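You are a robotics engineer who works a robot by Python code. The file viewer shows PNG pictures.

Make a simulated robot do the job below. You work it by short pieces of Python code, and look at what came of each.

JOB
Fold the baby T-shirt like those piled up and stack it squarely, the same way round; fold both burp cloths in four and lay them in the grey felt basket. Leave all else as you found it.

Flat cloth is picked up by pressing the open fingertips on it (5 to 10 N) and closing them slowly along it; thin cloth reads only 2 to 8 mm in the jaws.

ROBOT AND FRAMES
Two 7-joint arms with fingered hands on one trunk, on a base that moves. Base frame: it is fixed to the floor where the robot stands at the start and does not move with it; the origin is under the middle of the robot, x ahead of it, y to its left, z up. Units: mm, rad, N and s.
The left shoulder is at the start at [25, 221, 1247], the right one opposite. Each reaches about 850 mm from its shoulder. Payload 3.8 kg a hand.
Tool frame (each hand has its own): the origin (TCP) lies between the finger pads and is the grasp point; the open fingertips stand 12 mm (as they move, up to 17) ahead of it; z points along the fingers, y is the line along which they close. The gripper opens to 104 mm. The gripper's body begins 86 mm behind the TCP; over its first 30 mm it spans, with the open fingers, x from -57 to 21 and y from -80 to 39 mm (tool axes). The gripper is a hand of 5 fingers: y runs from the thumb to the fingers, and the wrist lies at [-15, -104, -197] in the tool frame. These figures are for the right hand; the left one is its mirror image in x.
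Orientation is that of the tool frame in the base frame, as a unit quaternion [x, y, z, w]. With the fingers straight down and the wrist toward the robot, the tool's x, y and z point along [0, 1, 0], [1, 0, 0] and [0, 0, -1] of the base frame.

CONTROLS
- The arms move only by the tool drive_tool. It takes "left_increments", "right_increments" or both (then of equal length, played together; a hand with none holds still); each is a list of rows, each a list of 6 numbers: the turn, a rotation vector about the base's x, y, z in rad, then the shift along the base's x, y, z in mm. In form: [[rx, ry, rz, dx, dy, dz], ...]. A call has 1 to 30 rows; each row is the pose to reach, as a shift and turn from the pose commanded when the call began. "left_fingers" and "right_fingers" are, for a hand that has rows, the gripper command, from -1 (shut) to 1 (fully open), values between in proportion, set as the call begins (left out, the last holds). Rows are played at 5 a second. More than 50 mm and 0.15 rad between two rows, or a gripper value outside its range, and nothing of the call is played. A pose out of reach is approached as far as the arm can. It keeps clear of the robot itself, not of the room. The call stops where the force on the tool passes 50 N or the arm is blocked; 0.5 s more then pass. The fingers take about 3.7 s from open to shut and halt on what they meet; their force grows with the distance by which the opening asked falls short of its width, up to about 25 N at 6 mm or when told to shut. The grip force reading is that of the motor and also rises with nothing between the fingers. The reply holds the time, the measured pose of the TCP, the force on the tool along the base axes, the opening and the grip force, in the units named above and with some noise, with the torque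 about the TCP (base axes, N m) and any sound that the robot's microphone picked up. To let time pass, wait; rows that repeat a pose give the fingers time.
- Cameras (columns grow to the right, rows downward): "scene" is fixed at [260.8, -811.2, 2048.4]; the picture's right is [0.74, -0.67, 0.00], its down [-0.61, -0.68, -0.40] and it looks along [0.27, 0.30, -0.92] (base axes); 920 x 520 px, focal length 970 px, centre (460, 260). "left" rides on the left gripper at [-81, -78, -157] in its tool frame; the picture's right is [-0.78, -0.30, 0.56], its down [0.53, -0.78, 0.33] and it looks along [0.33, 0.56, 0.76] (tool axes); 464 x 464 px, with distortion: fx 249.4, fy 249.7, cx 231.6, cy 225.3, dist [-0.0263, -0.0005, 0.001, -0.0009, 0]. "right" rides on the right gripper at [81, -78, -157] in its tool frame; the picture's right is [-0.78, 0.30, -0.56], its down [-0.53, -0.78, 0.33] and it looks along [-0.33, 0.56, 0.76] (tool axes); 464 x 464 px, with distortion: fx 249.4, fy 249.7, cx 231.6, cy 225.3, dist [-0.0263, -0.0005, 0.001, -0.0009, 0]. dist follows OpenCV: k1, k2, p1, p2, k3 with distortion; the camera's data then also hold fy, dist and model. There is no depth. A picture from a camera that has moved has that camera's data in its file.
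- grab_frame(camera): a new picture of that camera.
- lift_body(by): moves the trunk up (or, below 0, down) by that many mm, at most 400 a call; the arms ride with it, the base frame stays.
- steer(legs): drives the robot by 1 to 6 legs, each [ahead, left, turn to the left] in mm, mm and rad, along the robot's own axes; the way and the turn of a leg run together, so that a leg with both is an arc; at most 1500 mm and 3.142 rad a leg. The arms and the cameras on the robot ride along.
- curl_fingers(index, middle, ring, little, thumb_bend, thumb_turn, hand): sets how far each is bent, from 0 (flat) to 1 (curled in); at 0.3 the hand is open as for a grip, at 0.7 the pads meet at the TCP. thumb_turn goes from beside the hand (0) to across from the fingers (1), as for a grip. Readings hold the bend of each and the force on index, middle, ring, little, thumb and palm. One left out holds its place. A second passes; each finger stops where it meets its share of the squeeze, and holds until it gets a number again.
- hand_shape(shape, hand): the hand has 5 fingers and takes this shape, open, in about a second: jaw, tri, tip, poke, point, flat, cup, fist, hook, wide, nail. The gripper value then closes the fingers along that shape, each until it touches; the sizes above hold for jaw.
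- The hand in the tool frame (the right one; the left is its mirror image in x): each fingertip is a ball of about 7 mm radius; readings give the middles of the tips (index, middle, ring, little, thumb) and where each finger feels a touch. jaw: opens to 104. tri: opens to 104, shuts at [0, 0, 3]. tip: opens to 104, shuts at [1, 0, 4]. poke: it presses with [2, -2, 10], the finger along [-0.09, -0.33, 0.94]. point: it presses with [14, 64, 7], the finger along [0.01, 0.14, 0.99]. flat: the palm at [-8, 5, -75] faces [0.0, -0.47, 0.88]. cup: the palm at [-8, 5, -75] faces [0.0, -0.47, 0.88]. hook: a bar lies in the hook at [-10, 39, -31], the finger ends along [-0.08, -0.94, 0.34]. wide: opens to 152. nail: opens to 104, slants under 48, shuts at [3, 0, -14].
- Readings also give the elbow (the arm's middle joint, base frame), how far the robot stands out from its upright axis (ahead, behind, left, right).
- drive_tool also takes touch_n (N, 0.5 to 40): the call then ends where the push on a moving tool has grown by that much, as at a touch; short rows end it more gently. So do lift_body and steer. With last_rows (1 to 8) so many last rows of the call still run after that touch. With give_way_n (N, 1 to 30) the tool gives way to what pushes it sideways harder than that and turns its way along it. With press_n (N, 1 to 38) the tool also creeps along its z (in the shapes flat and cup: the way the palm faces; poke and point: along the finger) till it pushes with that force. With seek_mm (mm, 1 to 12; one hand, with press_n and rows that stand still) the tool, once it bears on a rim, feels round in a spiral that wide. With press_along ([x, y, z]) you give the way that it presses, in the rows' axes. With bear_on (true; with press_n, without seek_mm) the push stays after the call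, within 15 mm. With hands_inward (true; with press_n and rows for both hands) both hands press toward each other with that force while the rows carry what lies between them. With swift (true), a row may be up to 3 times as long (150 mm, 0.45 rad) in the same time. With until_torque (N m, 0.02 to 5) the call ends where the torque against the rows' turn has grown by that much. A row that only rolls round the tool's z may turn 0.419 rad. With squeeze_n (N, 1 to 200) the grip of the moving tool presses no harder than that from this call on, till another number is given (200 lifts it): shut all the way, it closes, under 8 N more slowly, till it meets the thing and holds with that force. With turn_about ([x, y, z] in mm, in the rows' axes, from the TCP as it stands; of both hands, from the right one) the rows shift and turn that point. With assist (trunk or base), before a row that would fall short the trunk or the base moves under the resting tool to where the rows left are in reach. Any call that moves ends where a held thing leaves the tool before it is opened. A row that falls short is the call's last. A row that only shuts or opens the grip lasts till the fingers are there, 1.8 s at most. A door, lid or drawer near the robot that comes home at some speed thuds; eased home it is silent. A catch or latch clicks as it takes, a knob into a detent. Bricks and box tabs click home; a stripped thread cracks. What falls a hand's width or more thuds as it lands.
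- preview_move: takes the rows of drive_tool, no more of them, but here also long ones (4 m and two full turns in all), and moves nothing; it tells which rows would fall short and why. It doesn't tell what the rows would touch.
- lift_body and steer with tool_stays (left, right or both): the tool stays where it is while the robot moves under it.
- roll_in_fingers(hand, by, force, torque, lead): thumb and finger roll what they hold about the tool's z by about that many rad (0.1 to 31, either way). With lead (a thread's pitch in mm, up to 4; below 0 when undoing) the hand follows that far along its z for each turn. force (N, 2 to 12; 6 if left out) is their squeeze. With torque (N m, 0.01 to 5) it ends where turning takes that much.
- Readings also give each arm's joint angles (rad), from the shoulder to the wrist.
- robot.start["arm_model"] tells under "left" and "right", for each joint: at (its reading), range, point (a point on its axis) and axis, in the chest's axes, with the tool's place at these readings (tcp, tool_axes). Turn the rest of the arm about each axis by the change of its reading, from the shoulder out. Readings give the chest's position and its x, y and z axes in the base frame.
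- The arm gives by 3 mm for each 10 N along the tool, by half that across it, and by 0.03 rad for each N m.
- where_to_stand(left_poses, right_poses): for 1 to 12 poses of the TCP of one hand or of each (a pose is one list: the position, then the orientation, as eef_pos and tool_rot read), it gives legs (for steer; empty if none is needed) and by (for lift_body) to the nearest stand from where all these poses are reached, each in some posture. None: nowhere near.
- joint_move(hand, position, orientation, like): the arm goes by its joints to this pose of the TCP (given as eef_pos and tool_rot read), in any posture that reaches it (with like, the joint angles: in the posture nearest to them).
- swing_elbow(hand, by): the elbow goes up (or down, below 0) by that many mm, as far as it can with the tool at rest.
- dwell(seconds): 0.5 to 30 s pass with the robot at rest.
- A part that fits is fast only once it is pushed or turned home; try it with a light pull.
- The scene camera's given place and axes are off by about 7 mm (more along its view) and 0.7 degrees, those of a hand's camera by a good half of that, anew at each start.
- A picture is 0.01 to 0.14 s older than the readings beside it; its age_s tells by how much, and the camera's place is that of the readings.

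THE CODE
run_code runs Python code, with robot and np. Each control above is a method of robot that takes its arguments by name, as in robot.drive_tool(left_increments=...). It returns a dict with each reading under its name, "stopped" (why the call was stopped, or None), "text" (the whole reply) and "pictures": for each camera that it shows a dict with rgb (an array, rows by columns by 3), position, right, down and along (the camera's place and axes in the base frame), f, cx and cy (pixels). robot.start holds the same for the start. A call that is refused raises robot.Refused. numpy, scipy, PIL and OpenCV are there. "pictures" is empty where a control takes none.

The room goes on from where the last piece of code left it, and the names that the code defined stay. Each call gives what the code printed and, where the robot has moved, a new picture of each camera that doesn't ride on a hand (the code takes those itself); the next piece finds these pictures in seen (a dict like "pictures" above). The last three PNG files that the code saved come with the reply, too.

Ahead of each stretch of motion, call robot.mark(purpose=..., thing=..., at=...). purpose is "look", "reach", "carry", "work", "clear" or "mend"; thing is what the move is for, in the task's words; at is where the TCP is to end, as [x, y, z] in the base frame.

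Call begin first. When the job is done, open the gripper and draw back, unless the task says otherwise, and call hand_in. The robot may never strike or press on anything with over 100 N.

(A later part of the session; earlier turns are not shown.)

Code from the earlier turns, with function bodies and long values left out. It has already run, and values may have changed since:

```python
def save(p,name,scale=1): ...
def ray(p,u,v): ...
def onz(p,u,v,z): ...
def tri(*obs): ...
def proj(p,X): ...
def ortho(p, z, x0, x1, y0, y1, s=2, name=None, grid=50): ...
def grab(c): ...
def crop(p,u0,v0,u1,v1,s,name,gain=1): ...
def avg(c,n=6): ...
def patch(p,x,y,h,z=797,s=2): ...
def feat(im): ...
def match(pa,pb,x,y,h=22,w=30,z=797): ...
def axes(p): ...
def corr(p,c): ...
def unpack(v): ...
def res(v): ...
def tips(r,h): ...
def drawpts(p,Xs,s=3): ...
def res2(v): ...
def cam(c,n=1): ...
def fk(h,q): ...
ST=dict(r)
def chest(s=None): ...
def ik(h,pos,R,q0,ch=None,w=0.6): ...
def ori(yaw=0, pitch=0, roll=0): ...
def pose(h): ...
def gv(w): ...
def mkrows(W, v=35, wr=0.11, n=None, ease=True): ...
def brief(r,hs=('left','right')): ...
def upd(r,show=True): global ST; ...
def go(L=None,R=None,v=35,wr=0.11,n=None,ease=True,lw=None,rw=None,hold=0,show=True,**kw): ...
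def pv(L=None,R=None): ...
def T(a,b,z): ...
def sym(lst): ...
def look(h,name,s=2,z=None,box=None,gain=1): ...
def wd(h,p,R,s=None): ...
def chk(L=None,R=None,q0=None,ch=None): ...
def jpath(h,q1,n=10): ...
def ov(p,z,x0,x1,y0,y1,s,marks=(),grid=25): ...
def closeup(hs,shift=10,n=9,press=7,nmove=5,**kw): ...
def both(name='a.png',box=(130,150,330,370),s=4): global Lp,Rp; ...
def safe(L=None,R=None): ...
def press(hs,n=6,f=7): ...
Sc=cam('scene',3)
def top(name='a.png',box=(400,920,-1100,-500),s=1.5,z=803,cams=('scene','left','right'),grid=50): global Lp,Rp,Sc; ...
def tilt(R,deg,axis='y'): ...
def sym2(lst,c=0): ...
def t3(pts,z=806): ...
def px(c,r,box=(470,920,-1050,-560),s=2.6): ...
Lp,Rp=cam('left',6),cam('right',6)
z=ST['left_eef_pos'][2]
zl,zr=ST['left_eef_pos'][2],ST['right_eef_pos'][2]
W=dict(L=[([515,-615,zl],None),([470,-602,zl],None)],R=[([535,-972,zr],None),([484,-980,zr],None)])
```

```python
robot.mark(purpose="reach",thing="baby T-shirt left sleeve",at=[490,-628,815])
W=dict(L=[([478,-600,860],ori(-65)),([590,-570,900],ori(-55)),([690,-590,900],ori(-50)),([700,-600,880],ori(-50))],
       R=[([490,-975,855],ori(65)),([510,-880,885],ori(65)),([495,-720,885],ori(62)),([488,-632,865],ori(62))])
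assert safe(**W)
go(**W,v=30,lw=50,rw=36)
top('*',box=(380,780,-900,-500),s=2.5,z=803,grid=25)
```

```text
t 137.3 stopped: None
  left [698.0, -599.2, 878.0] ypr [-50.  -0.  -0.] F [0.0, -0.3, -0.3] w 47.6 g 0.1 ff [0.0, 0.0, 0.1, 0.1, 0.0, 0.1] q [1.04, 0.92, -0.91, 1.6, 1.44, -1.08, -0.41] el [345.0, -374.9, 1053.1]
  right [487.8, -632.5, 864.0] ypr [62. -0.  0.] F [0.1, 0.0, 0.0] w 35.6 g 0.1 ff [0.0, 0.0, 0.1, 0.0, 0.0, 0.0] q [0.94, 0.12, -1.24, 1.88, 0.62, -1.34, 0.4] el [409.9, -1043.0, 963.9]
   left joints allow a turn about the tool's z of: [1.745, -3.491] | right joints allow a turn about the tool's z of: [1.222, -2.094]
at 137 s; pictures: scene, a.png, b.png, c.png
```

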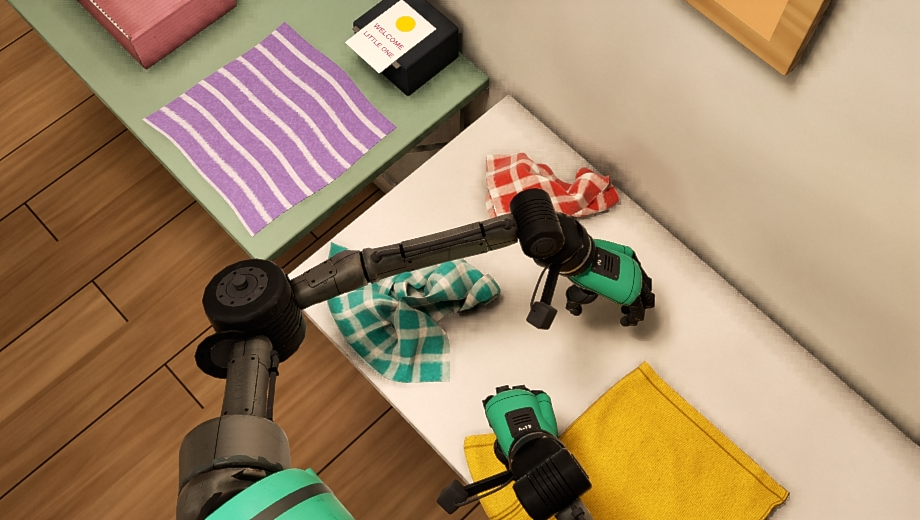

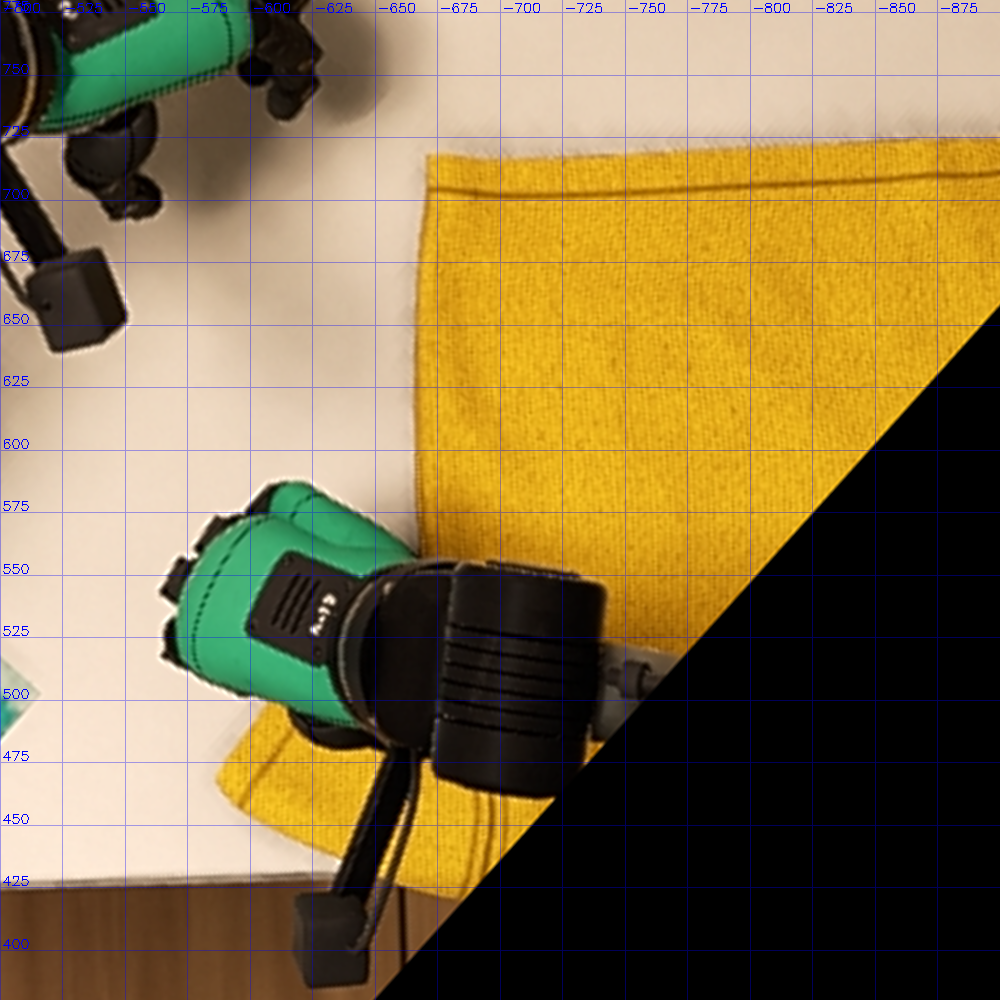

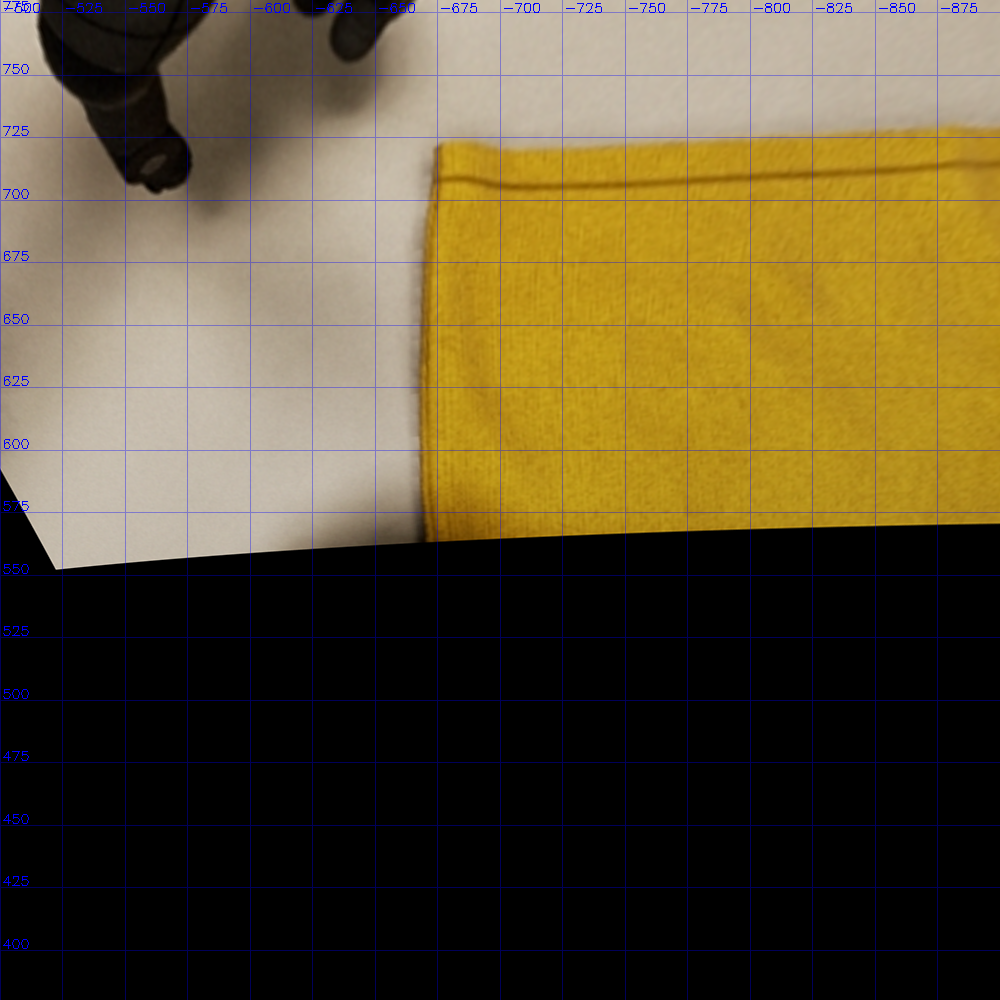

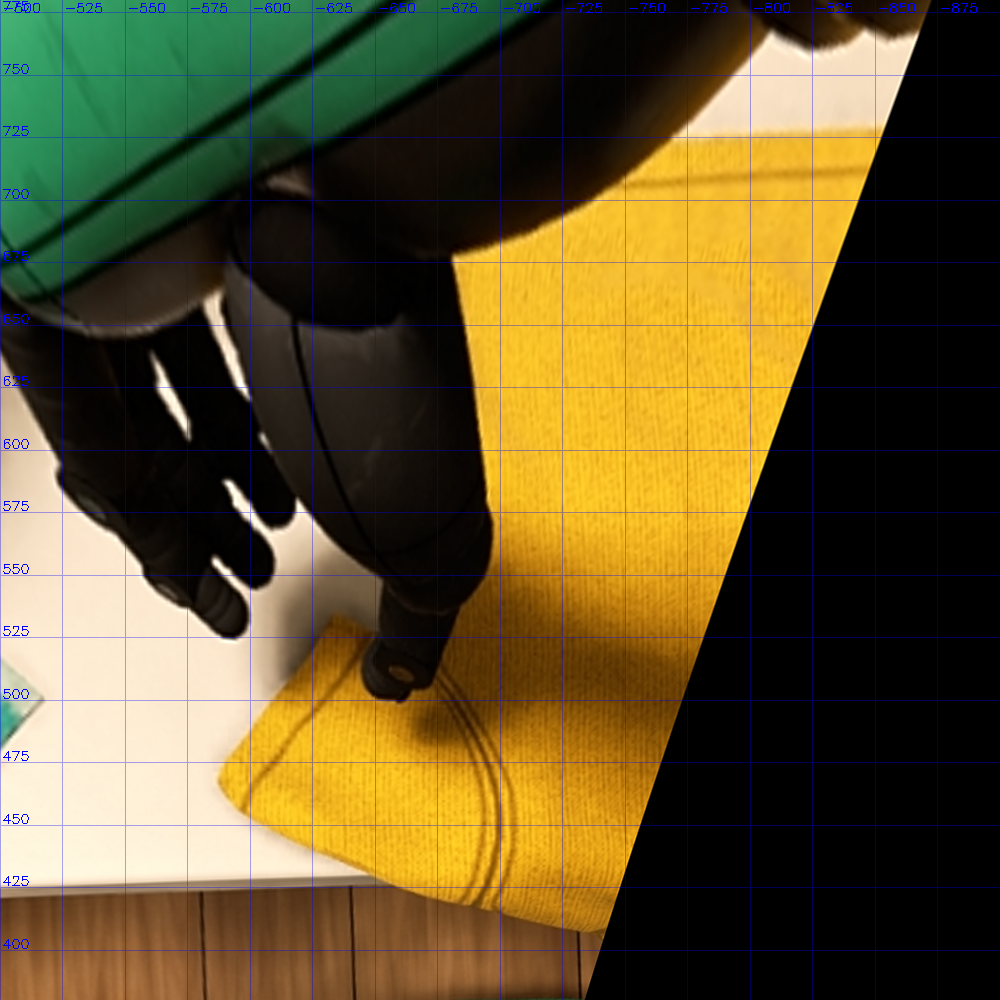

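```python
Wr=[([483,-637,840],ori(57)),([482.5,-637,821],ori(57))]
assert safe(R=Wr)
go(R=Wr,v=16,rw=34,show=False)
press(['right'],5,8)
closeup(['right'],-9,n=9,press=8,nmove=6)
print(ST['right_fingertips'])
robot.mark(purpose="work",thing="baby T-shirt (fold left side in)",at=[478,-782,835])
Wr=[([477,-655,845],ori(60,0)),([477,-685,868],ori(66,8)),([477,-716,874],ori(74,18))]
assert safe(R=Wr)
go(R=Wr,v=12)
both(box=(0,0,464,464),s=2)
```

```text
t 140.0 stopped: None
  left [697.6, -599.1, 878.1] ypr [-50.  -0.  -0.] F [0.1, -0.2, -0.3] w 47.6 g 0.1 ff [0.0, 0.0, 0.0, 0.0, 0.1, 0.1] q [1.04, 0.92, -0.91, 1.6, 1.44, -1.08, -0.41] el [345.0, -374.9, 1053.1]
  right [483.2, -636.9, 814.4] ypr [57.  0. -0.] F [0.7, -0.2, 9.1] w 35.1 g 0.1 ff [0.1, 0.0, 0.0, 0.1, 0.0, 0.0] q [0.85, 0.15, -1.31, 1.86, 0.46, -1.27, 0.5] el [390.0, -1051.1, 943.9]
   right joints allow a turn about the tool's z of: [1.222, -2.269]
t 142.0 stopped: None
  left [697.6, -599.0, 878.3] ypr [-50.  -1.  -0.] F [0.2, -0.2, -0.4] w 47.6 g 0.0 ff [0.0, 0.0, 0.0, 0.0, 0.1, 0.0] q [1.04, 0.92, -0.91, 1.6, 1.44, -1.08, -0.41] el [345.0, -374.9, 1053.1]
  right [478.0, -643.4, 815.4] ypr [57.  0. -0.] F [0.0, 0.7, 8.4] w 0.0 g 24.9 ff [0.0, 0.0, 0.0, 0.0, 0.1, 0.1] q [0.84, 0.18, -1.31, 1.89, 0.45, -1.28, 0.51] el [387.9, -1057.9, 942.1]
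   right joints allow a turn about the tool's z of: [1.222, -2.443]
[[6.1, 5.3, 5.1], [-11.0, 4.3, 4.6], [-28.3, 0.4, 1.2], [-42.6, 1.4, -12.7], [-1.4, -10.1, 4.5]]
t 144.5 stopped: None
  left [698.4, -598.8, 877.6] ypr [-50.  -0.  -0.] F [0.0, -0.3, -0.1] w 47.6 g 0.0 ff [0.0, 0.0, 0.0, 0.0, 0.1, 0.1] q [1.04, 0.92, -0.91, 1.6, 1.44, -1.08, -0.42] el [345.0, -374.9, 1053.1]
  right [477.1, -716.8, 869.9] ypr [74. 18.  0.] F [-0.1, 0.1, 0.0] w 0.0 g 25.1 ff [0.1, 0.0, 0.1, 0.1, 0.0, 0.0] q [0.78, 0.63, -1.15, 2.21, 0.81, -0.86, 0.08] el [355.9, -1185.2, 964.9]
   right joints allow a turn about the tool's z of: [1.92, -3.491]
at 145 s; pictures: scene, a.png
```

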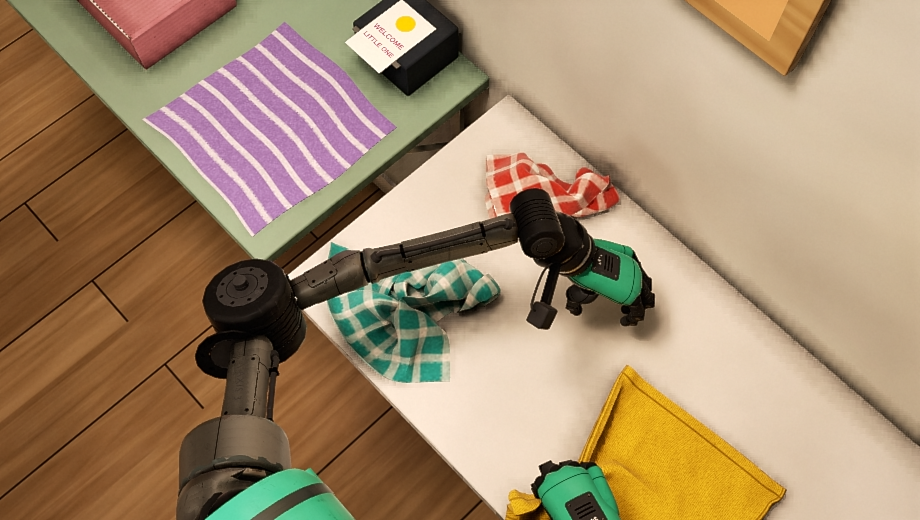

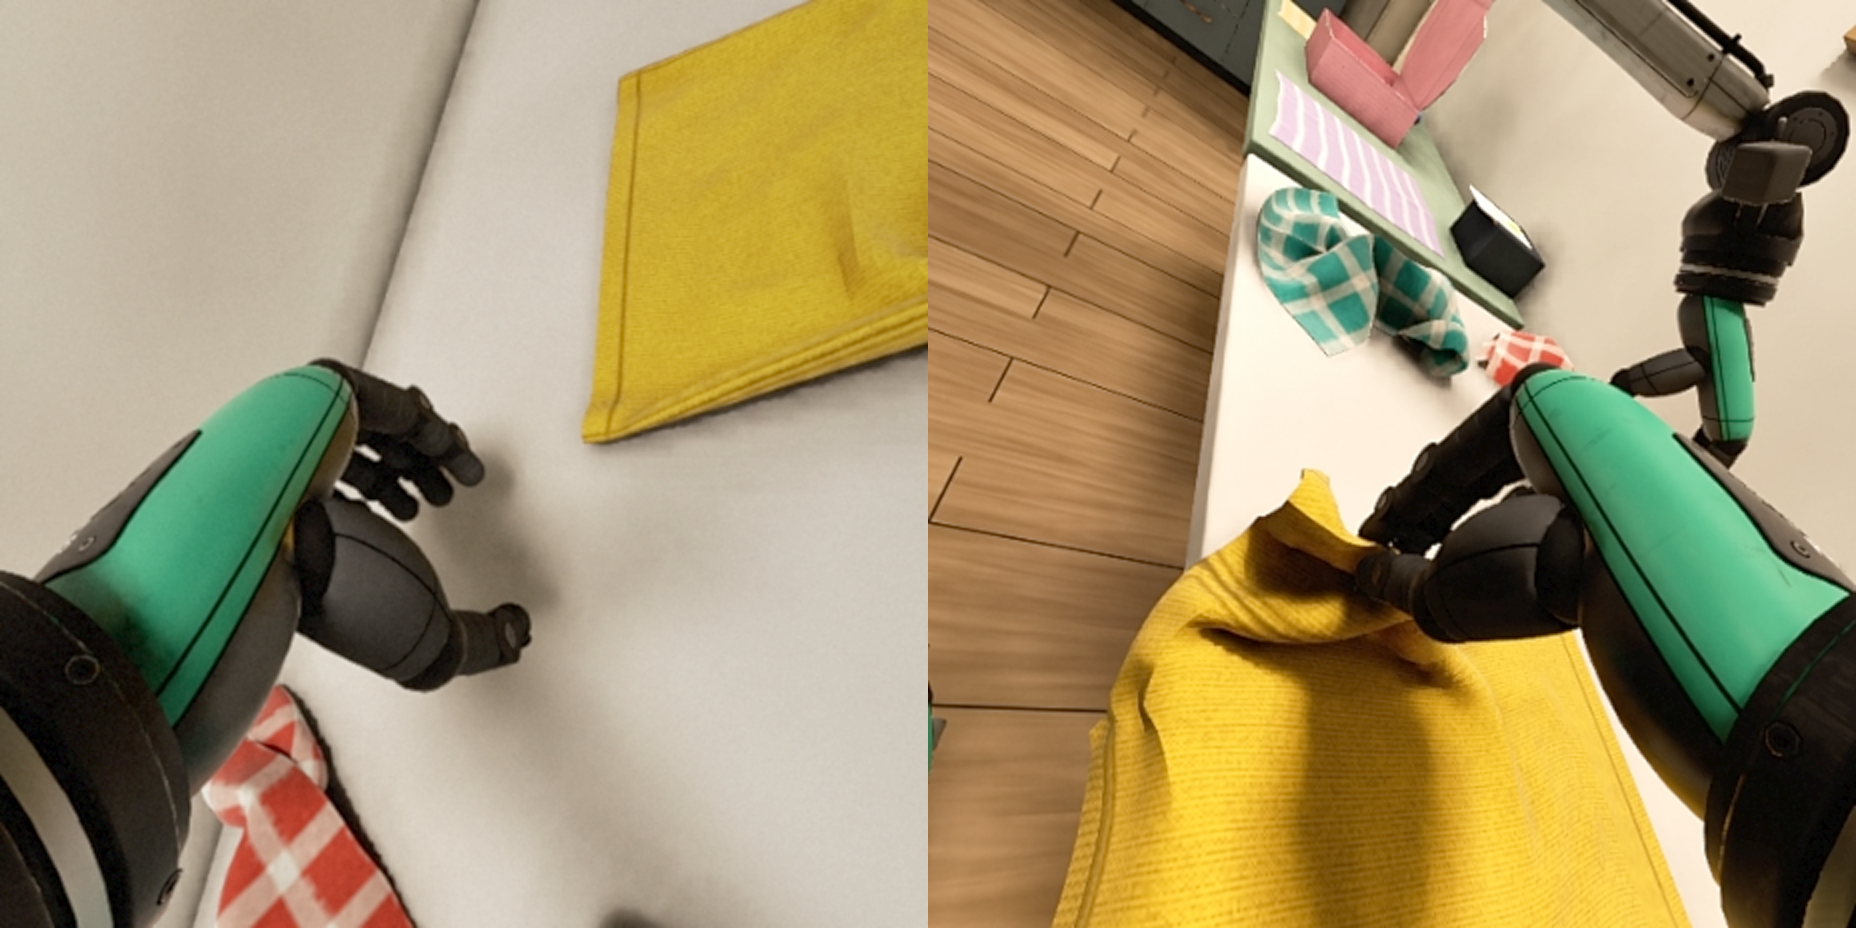

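```python
Wr=[([478,-752,862],ori(86,33)),([480,-784,838],ori(98,45))]
chk(R=Wr);assert safe(R=Wr)
go(R=Wr,v=10,wr=0.08)
both(box=(0,0,464,464),s=2)
top('b.png',box=(380,780,-980,-600),s=1.65,z=806,grid=25)
```

```text
r [ 478 -752  862] d 356 [ 0.46  0.73 -0.85  2.12  1.5  -0.69 -0.82] 0.0 [  288. -1214.   944.]
r [ 480 -784  838] d 422 [ 0.24  0.53 -0.54  1.85  1.89 -1.11 -1.41] 0.0 [  248. -1172.   903.]
t 151.1 stopped: None
  left [698.5, -598.8, 877.6] ypr [-50.  -0.  -0.] F [0.0, -0.2, -0.4] w 47.6 g 0.0 ff [0.0, 0.0, 0.1, 0.1, 0.1, 0.0] q [1.04, 0.92, -0.91, 1.6, 1.44, -1.08, -0.42] el [345.0, -374.9, 1053.1]
  right [479.9, -784.1, 837.8] ypr [98. 45. -0.] F [-0.2, 0.7, -0.8] w 0.0 g 25.4 ff [0.1, 0.1, 0.0, 0.0, 0.0, 0.1] q [0.52, 0.78, -0.93, 1.84, 2.24, -0.85, -1.58] el [295.7, -1224.0, 956.9]
   right joints allow a turn about the tool's z of: [0.698, -2.443]
at 155 s; pictures: scene, a.png, b.png
```

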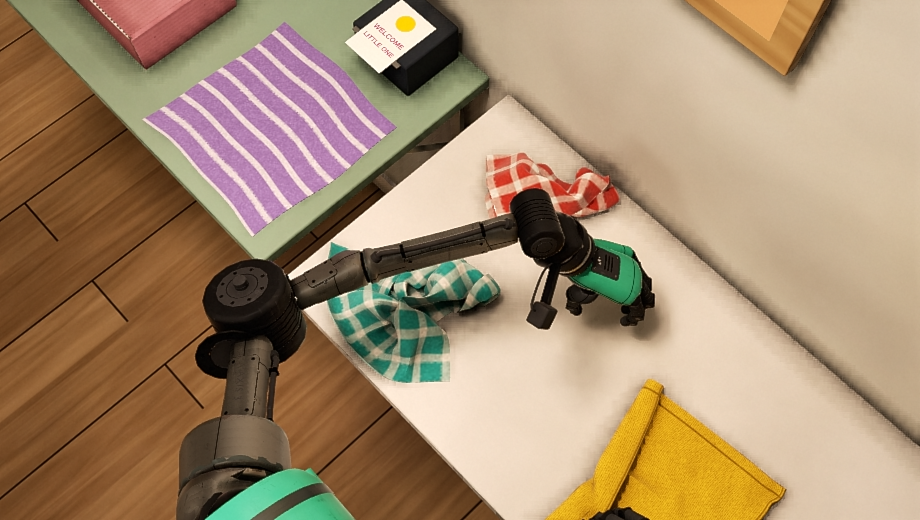

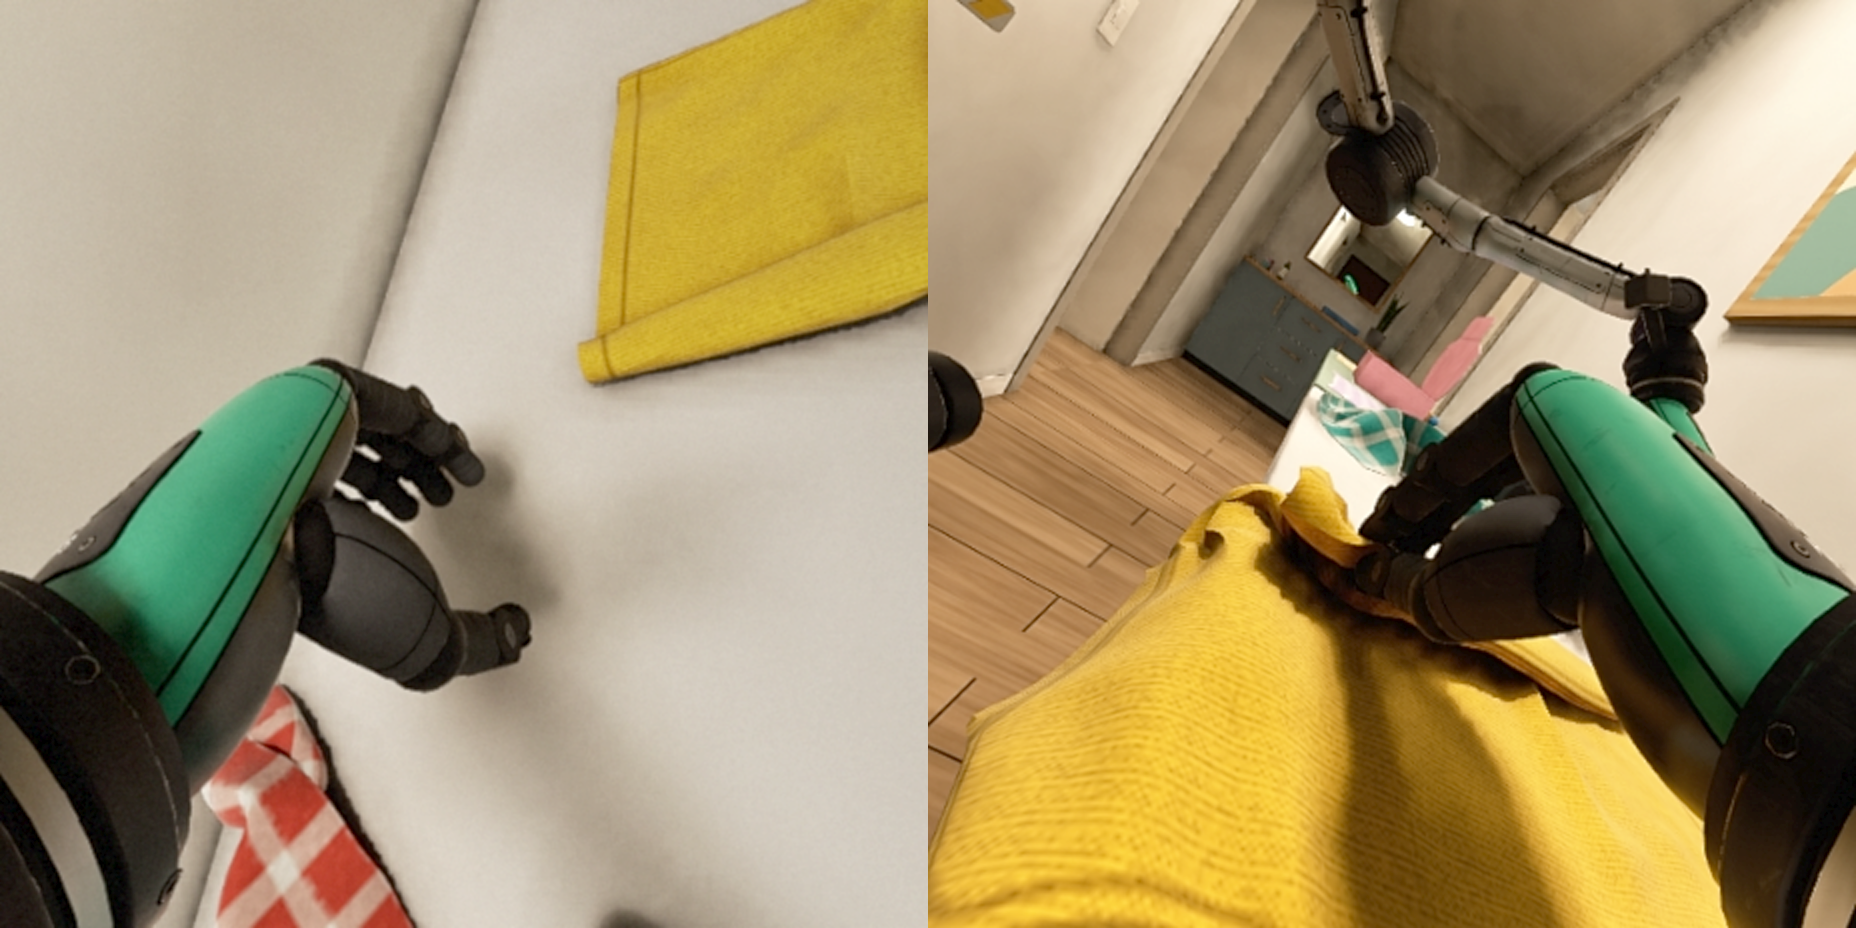

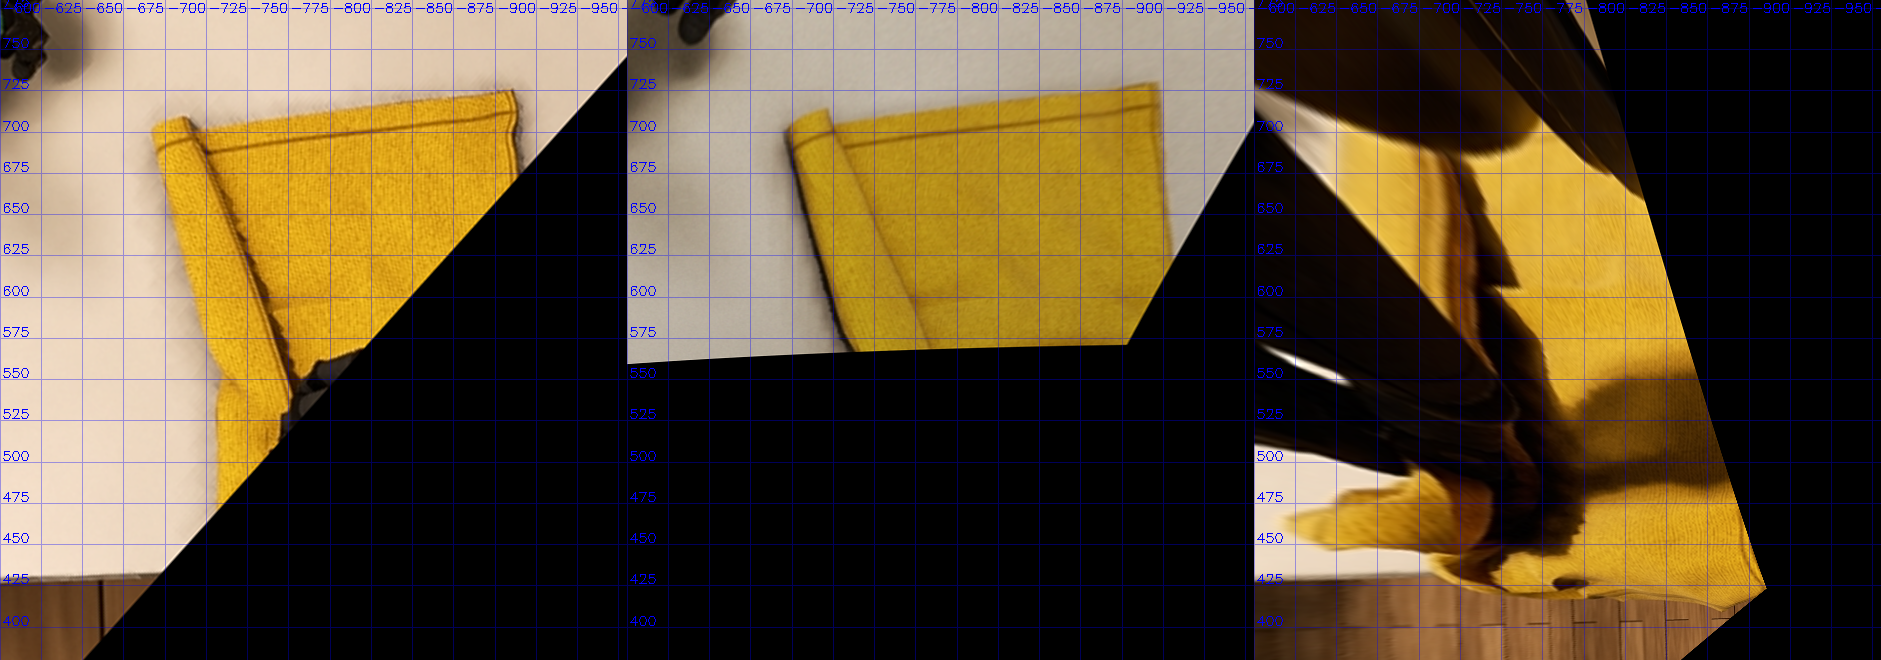

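```python
B=dict(box=(380,780,-980,-600),s=1.65)
print('corner',t3([px(187,117,**B),px(828-627,108,**B),None]))
print('hemline at edge',t3([px(196,136,**B),px(833-627,130,**B),None]))
print('fold end',t3([px(153,131,**B),px(786-627,133,**B),None]))
print('R corner',t3([px(513,90,**B),px(1159-627,82,**B),None]))
crop(Lp,270,120,400,210,8,'a.png',1.2);crop(Sc,560,360,720,520,6,'b.png')
```

```text
corner (array([ 705.6, -714.1,  819.8]), [1.4, 1.4])
hemline at edge (array([ 695.4, -719.3,  815.5]), [1.1, 1.1])
fold end (array([ 697.5, -693.6,  812. ]), [0.9, 0.9])
R corner (array([ 723.8, -910.1,  814.3]), [1.3, 1.3])
at 155 s; pictures: a.png, b.png
```

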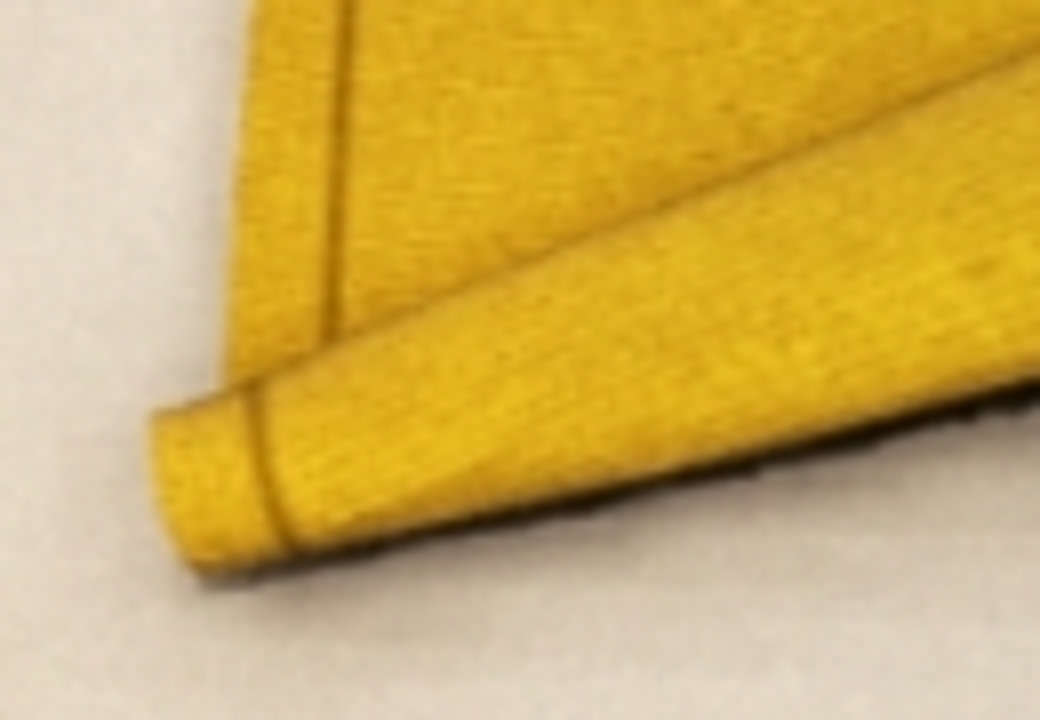

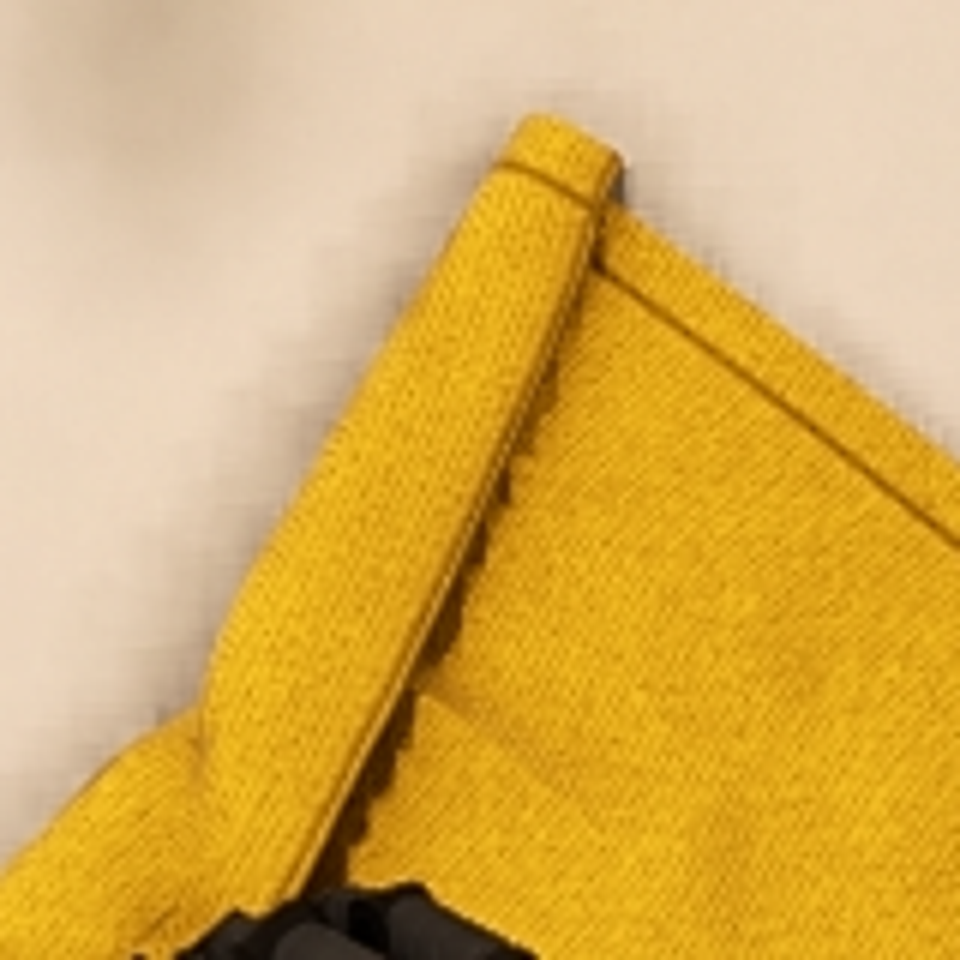

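```python
yw=-76
d=np.array([np.cos(np.radians(yw)),np.sin(np.radians(yw)),0]);PL=np.array([672,-713,0])-d*32
W=dict(L=[(PL+[3,12,862],ori(yw)),(PL+[0,0,835],ori(yw)),(PL+[0,0,819.5],ori(yw))],R=[([482,-776,838],None),([484,-766,837],None),([484,-762,836],None)])
assert safe(**W)
go(**W,v=14,lw=50)
both(box=(0,0,464,464),s=2)
top('b.png',box=(400,750,-950,-600),s=2.4,z=806,grid=25,cams=('scene','left'))
```

```text
t 160.5 stopped: None
  left [664.8, -681.6, 820.2] ypr [-76.   0.   0.] F [0.3, 0.0, 0.7] w 47.6 g 0.0 ff [0.0, 0.0, 0.0, 0.0, 0.0, 0.0] q [0.99, 0.74, -0.97, 1.52, 1.52, -1.14, -0.82] el [366.9, -413.9, 1019.0]
  right [483.9, -762.1, 836.4] ypr [98. 45.  0.] F [-0.3, -0.2, -0.9] w 0.0 g 25.2 ff [0.0, 0.1, 0.0, 0.0, 0.1, 0.0] q [0.57, 0.72, -0.98, 1.82, 2.22, -0.82, -1.56] el [309.1, -1211.0, 952.1]
   left joints allow a turn about the tool's z of: [2.269, -3.491] | right joints allow a turn about the tool's z of: [0.698, -2.443]
at 163 s; pictures: scene, a.png, b.png
```

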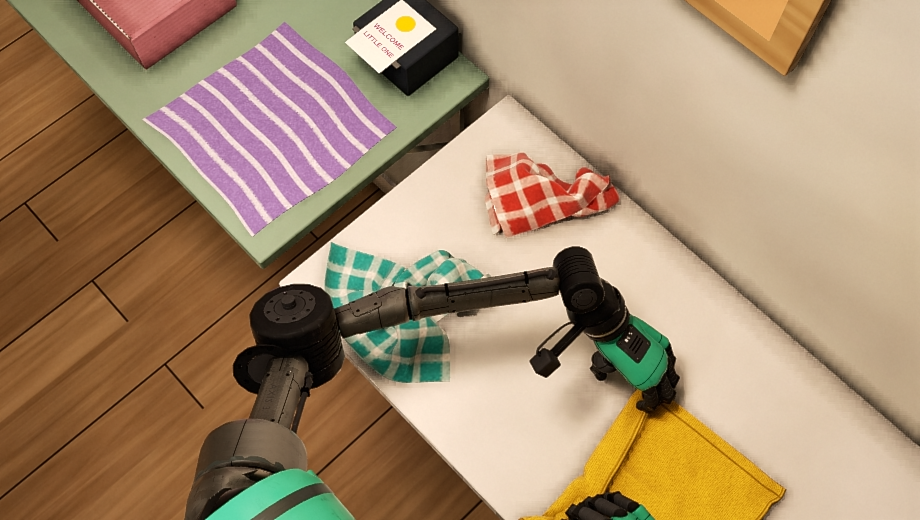

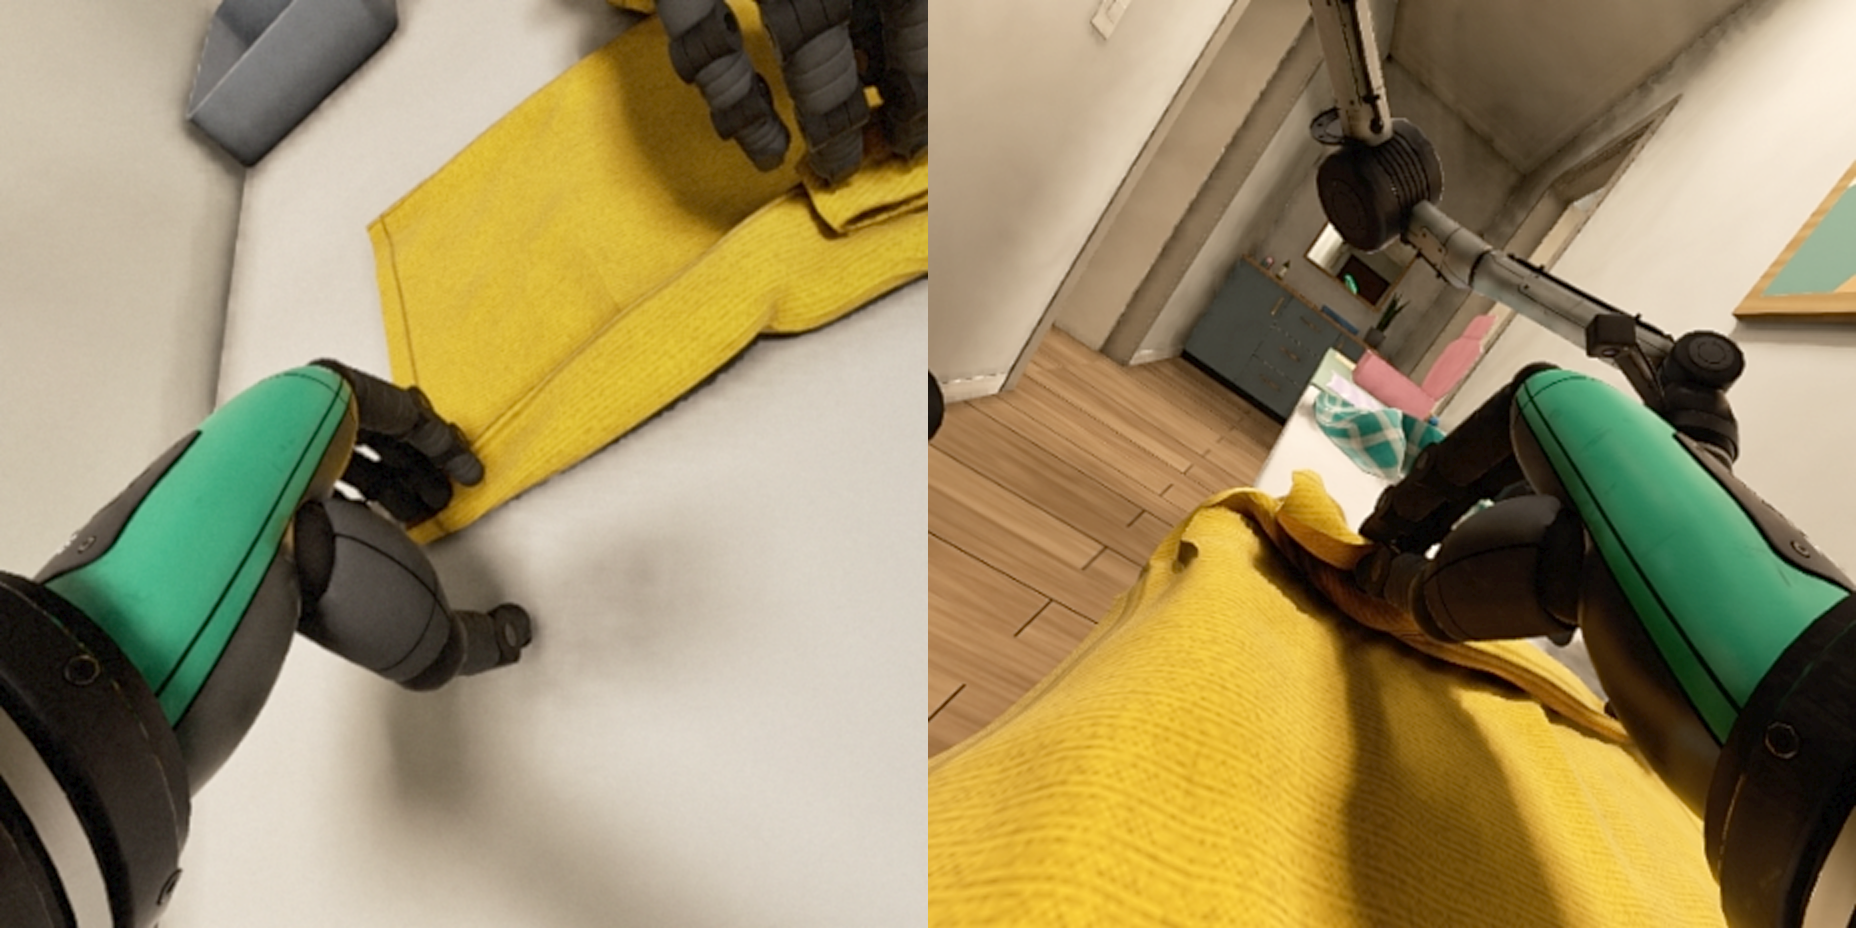

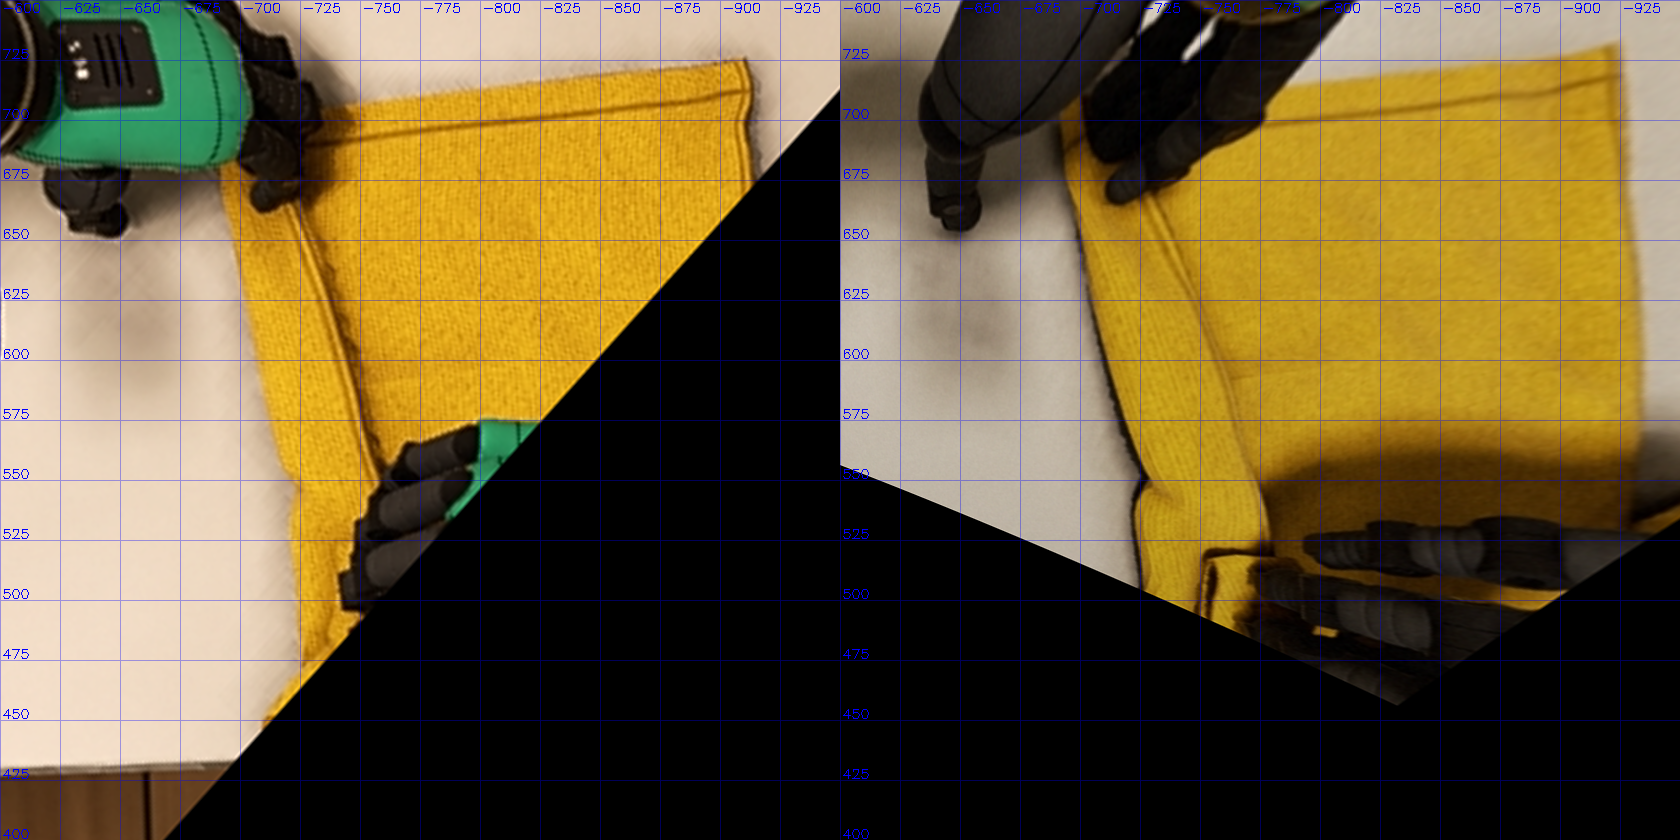

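```python
p,_=pose('left')
go(L=[(p+[8,-46,-0.3],ori(-84))],v=7)
both(box=(0,0,464,464),s=2)
top('b.png',box=(400,750,-950,-600),s=2.4,z=806,grid=25,cams=('scene','left'))
```

```text
t 164.9 stopped: None
  left [672.5, -727.6, 819.6] ypr [-84.  -0.  -0.] F [0.2, 0.2, 0.1] w 49.7 g 0.1 ff [0.1, 0.0, 0.1, 0.0, 0.1, 0.0] q [1.06, 0.6, -1.02, 1.4, 1.54, -1.2, -0.93] el [396.2, -450.0, 1018.1]
  right [483.9, -762.2, 836.3] ypr [98. 45.  0.] F [-0.3, -0.1, -0.8] w 0.0 g 25.2 ff [0.0, 0.0, 0.1, 0.0, 0.0, 0.1] q [0.57, 0.72, -0.98, 1.82, 2.22, -0.82, -1.56] el [309.1, -1211.0, 952.1]
   left joints allow a turn about the tool's z of: [1.396, -3.84]
at 165 s; pictures: scene, a.png, b.png
```

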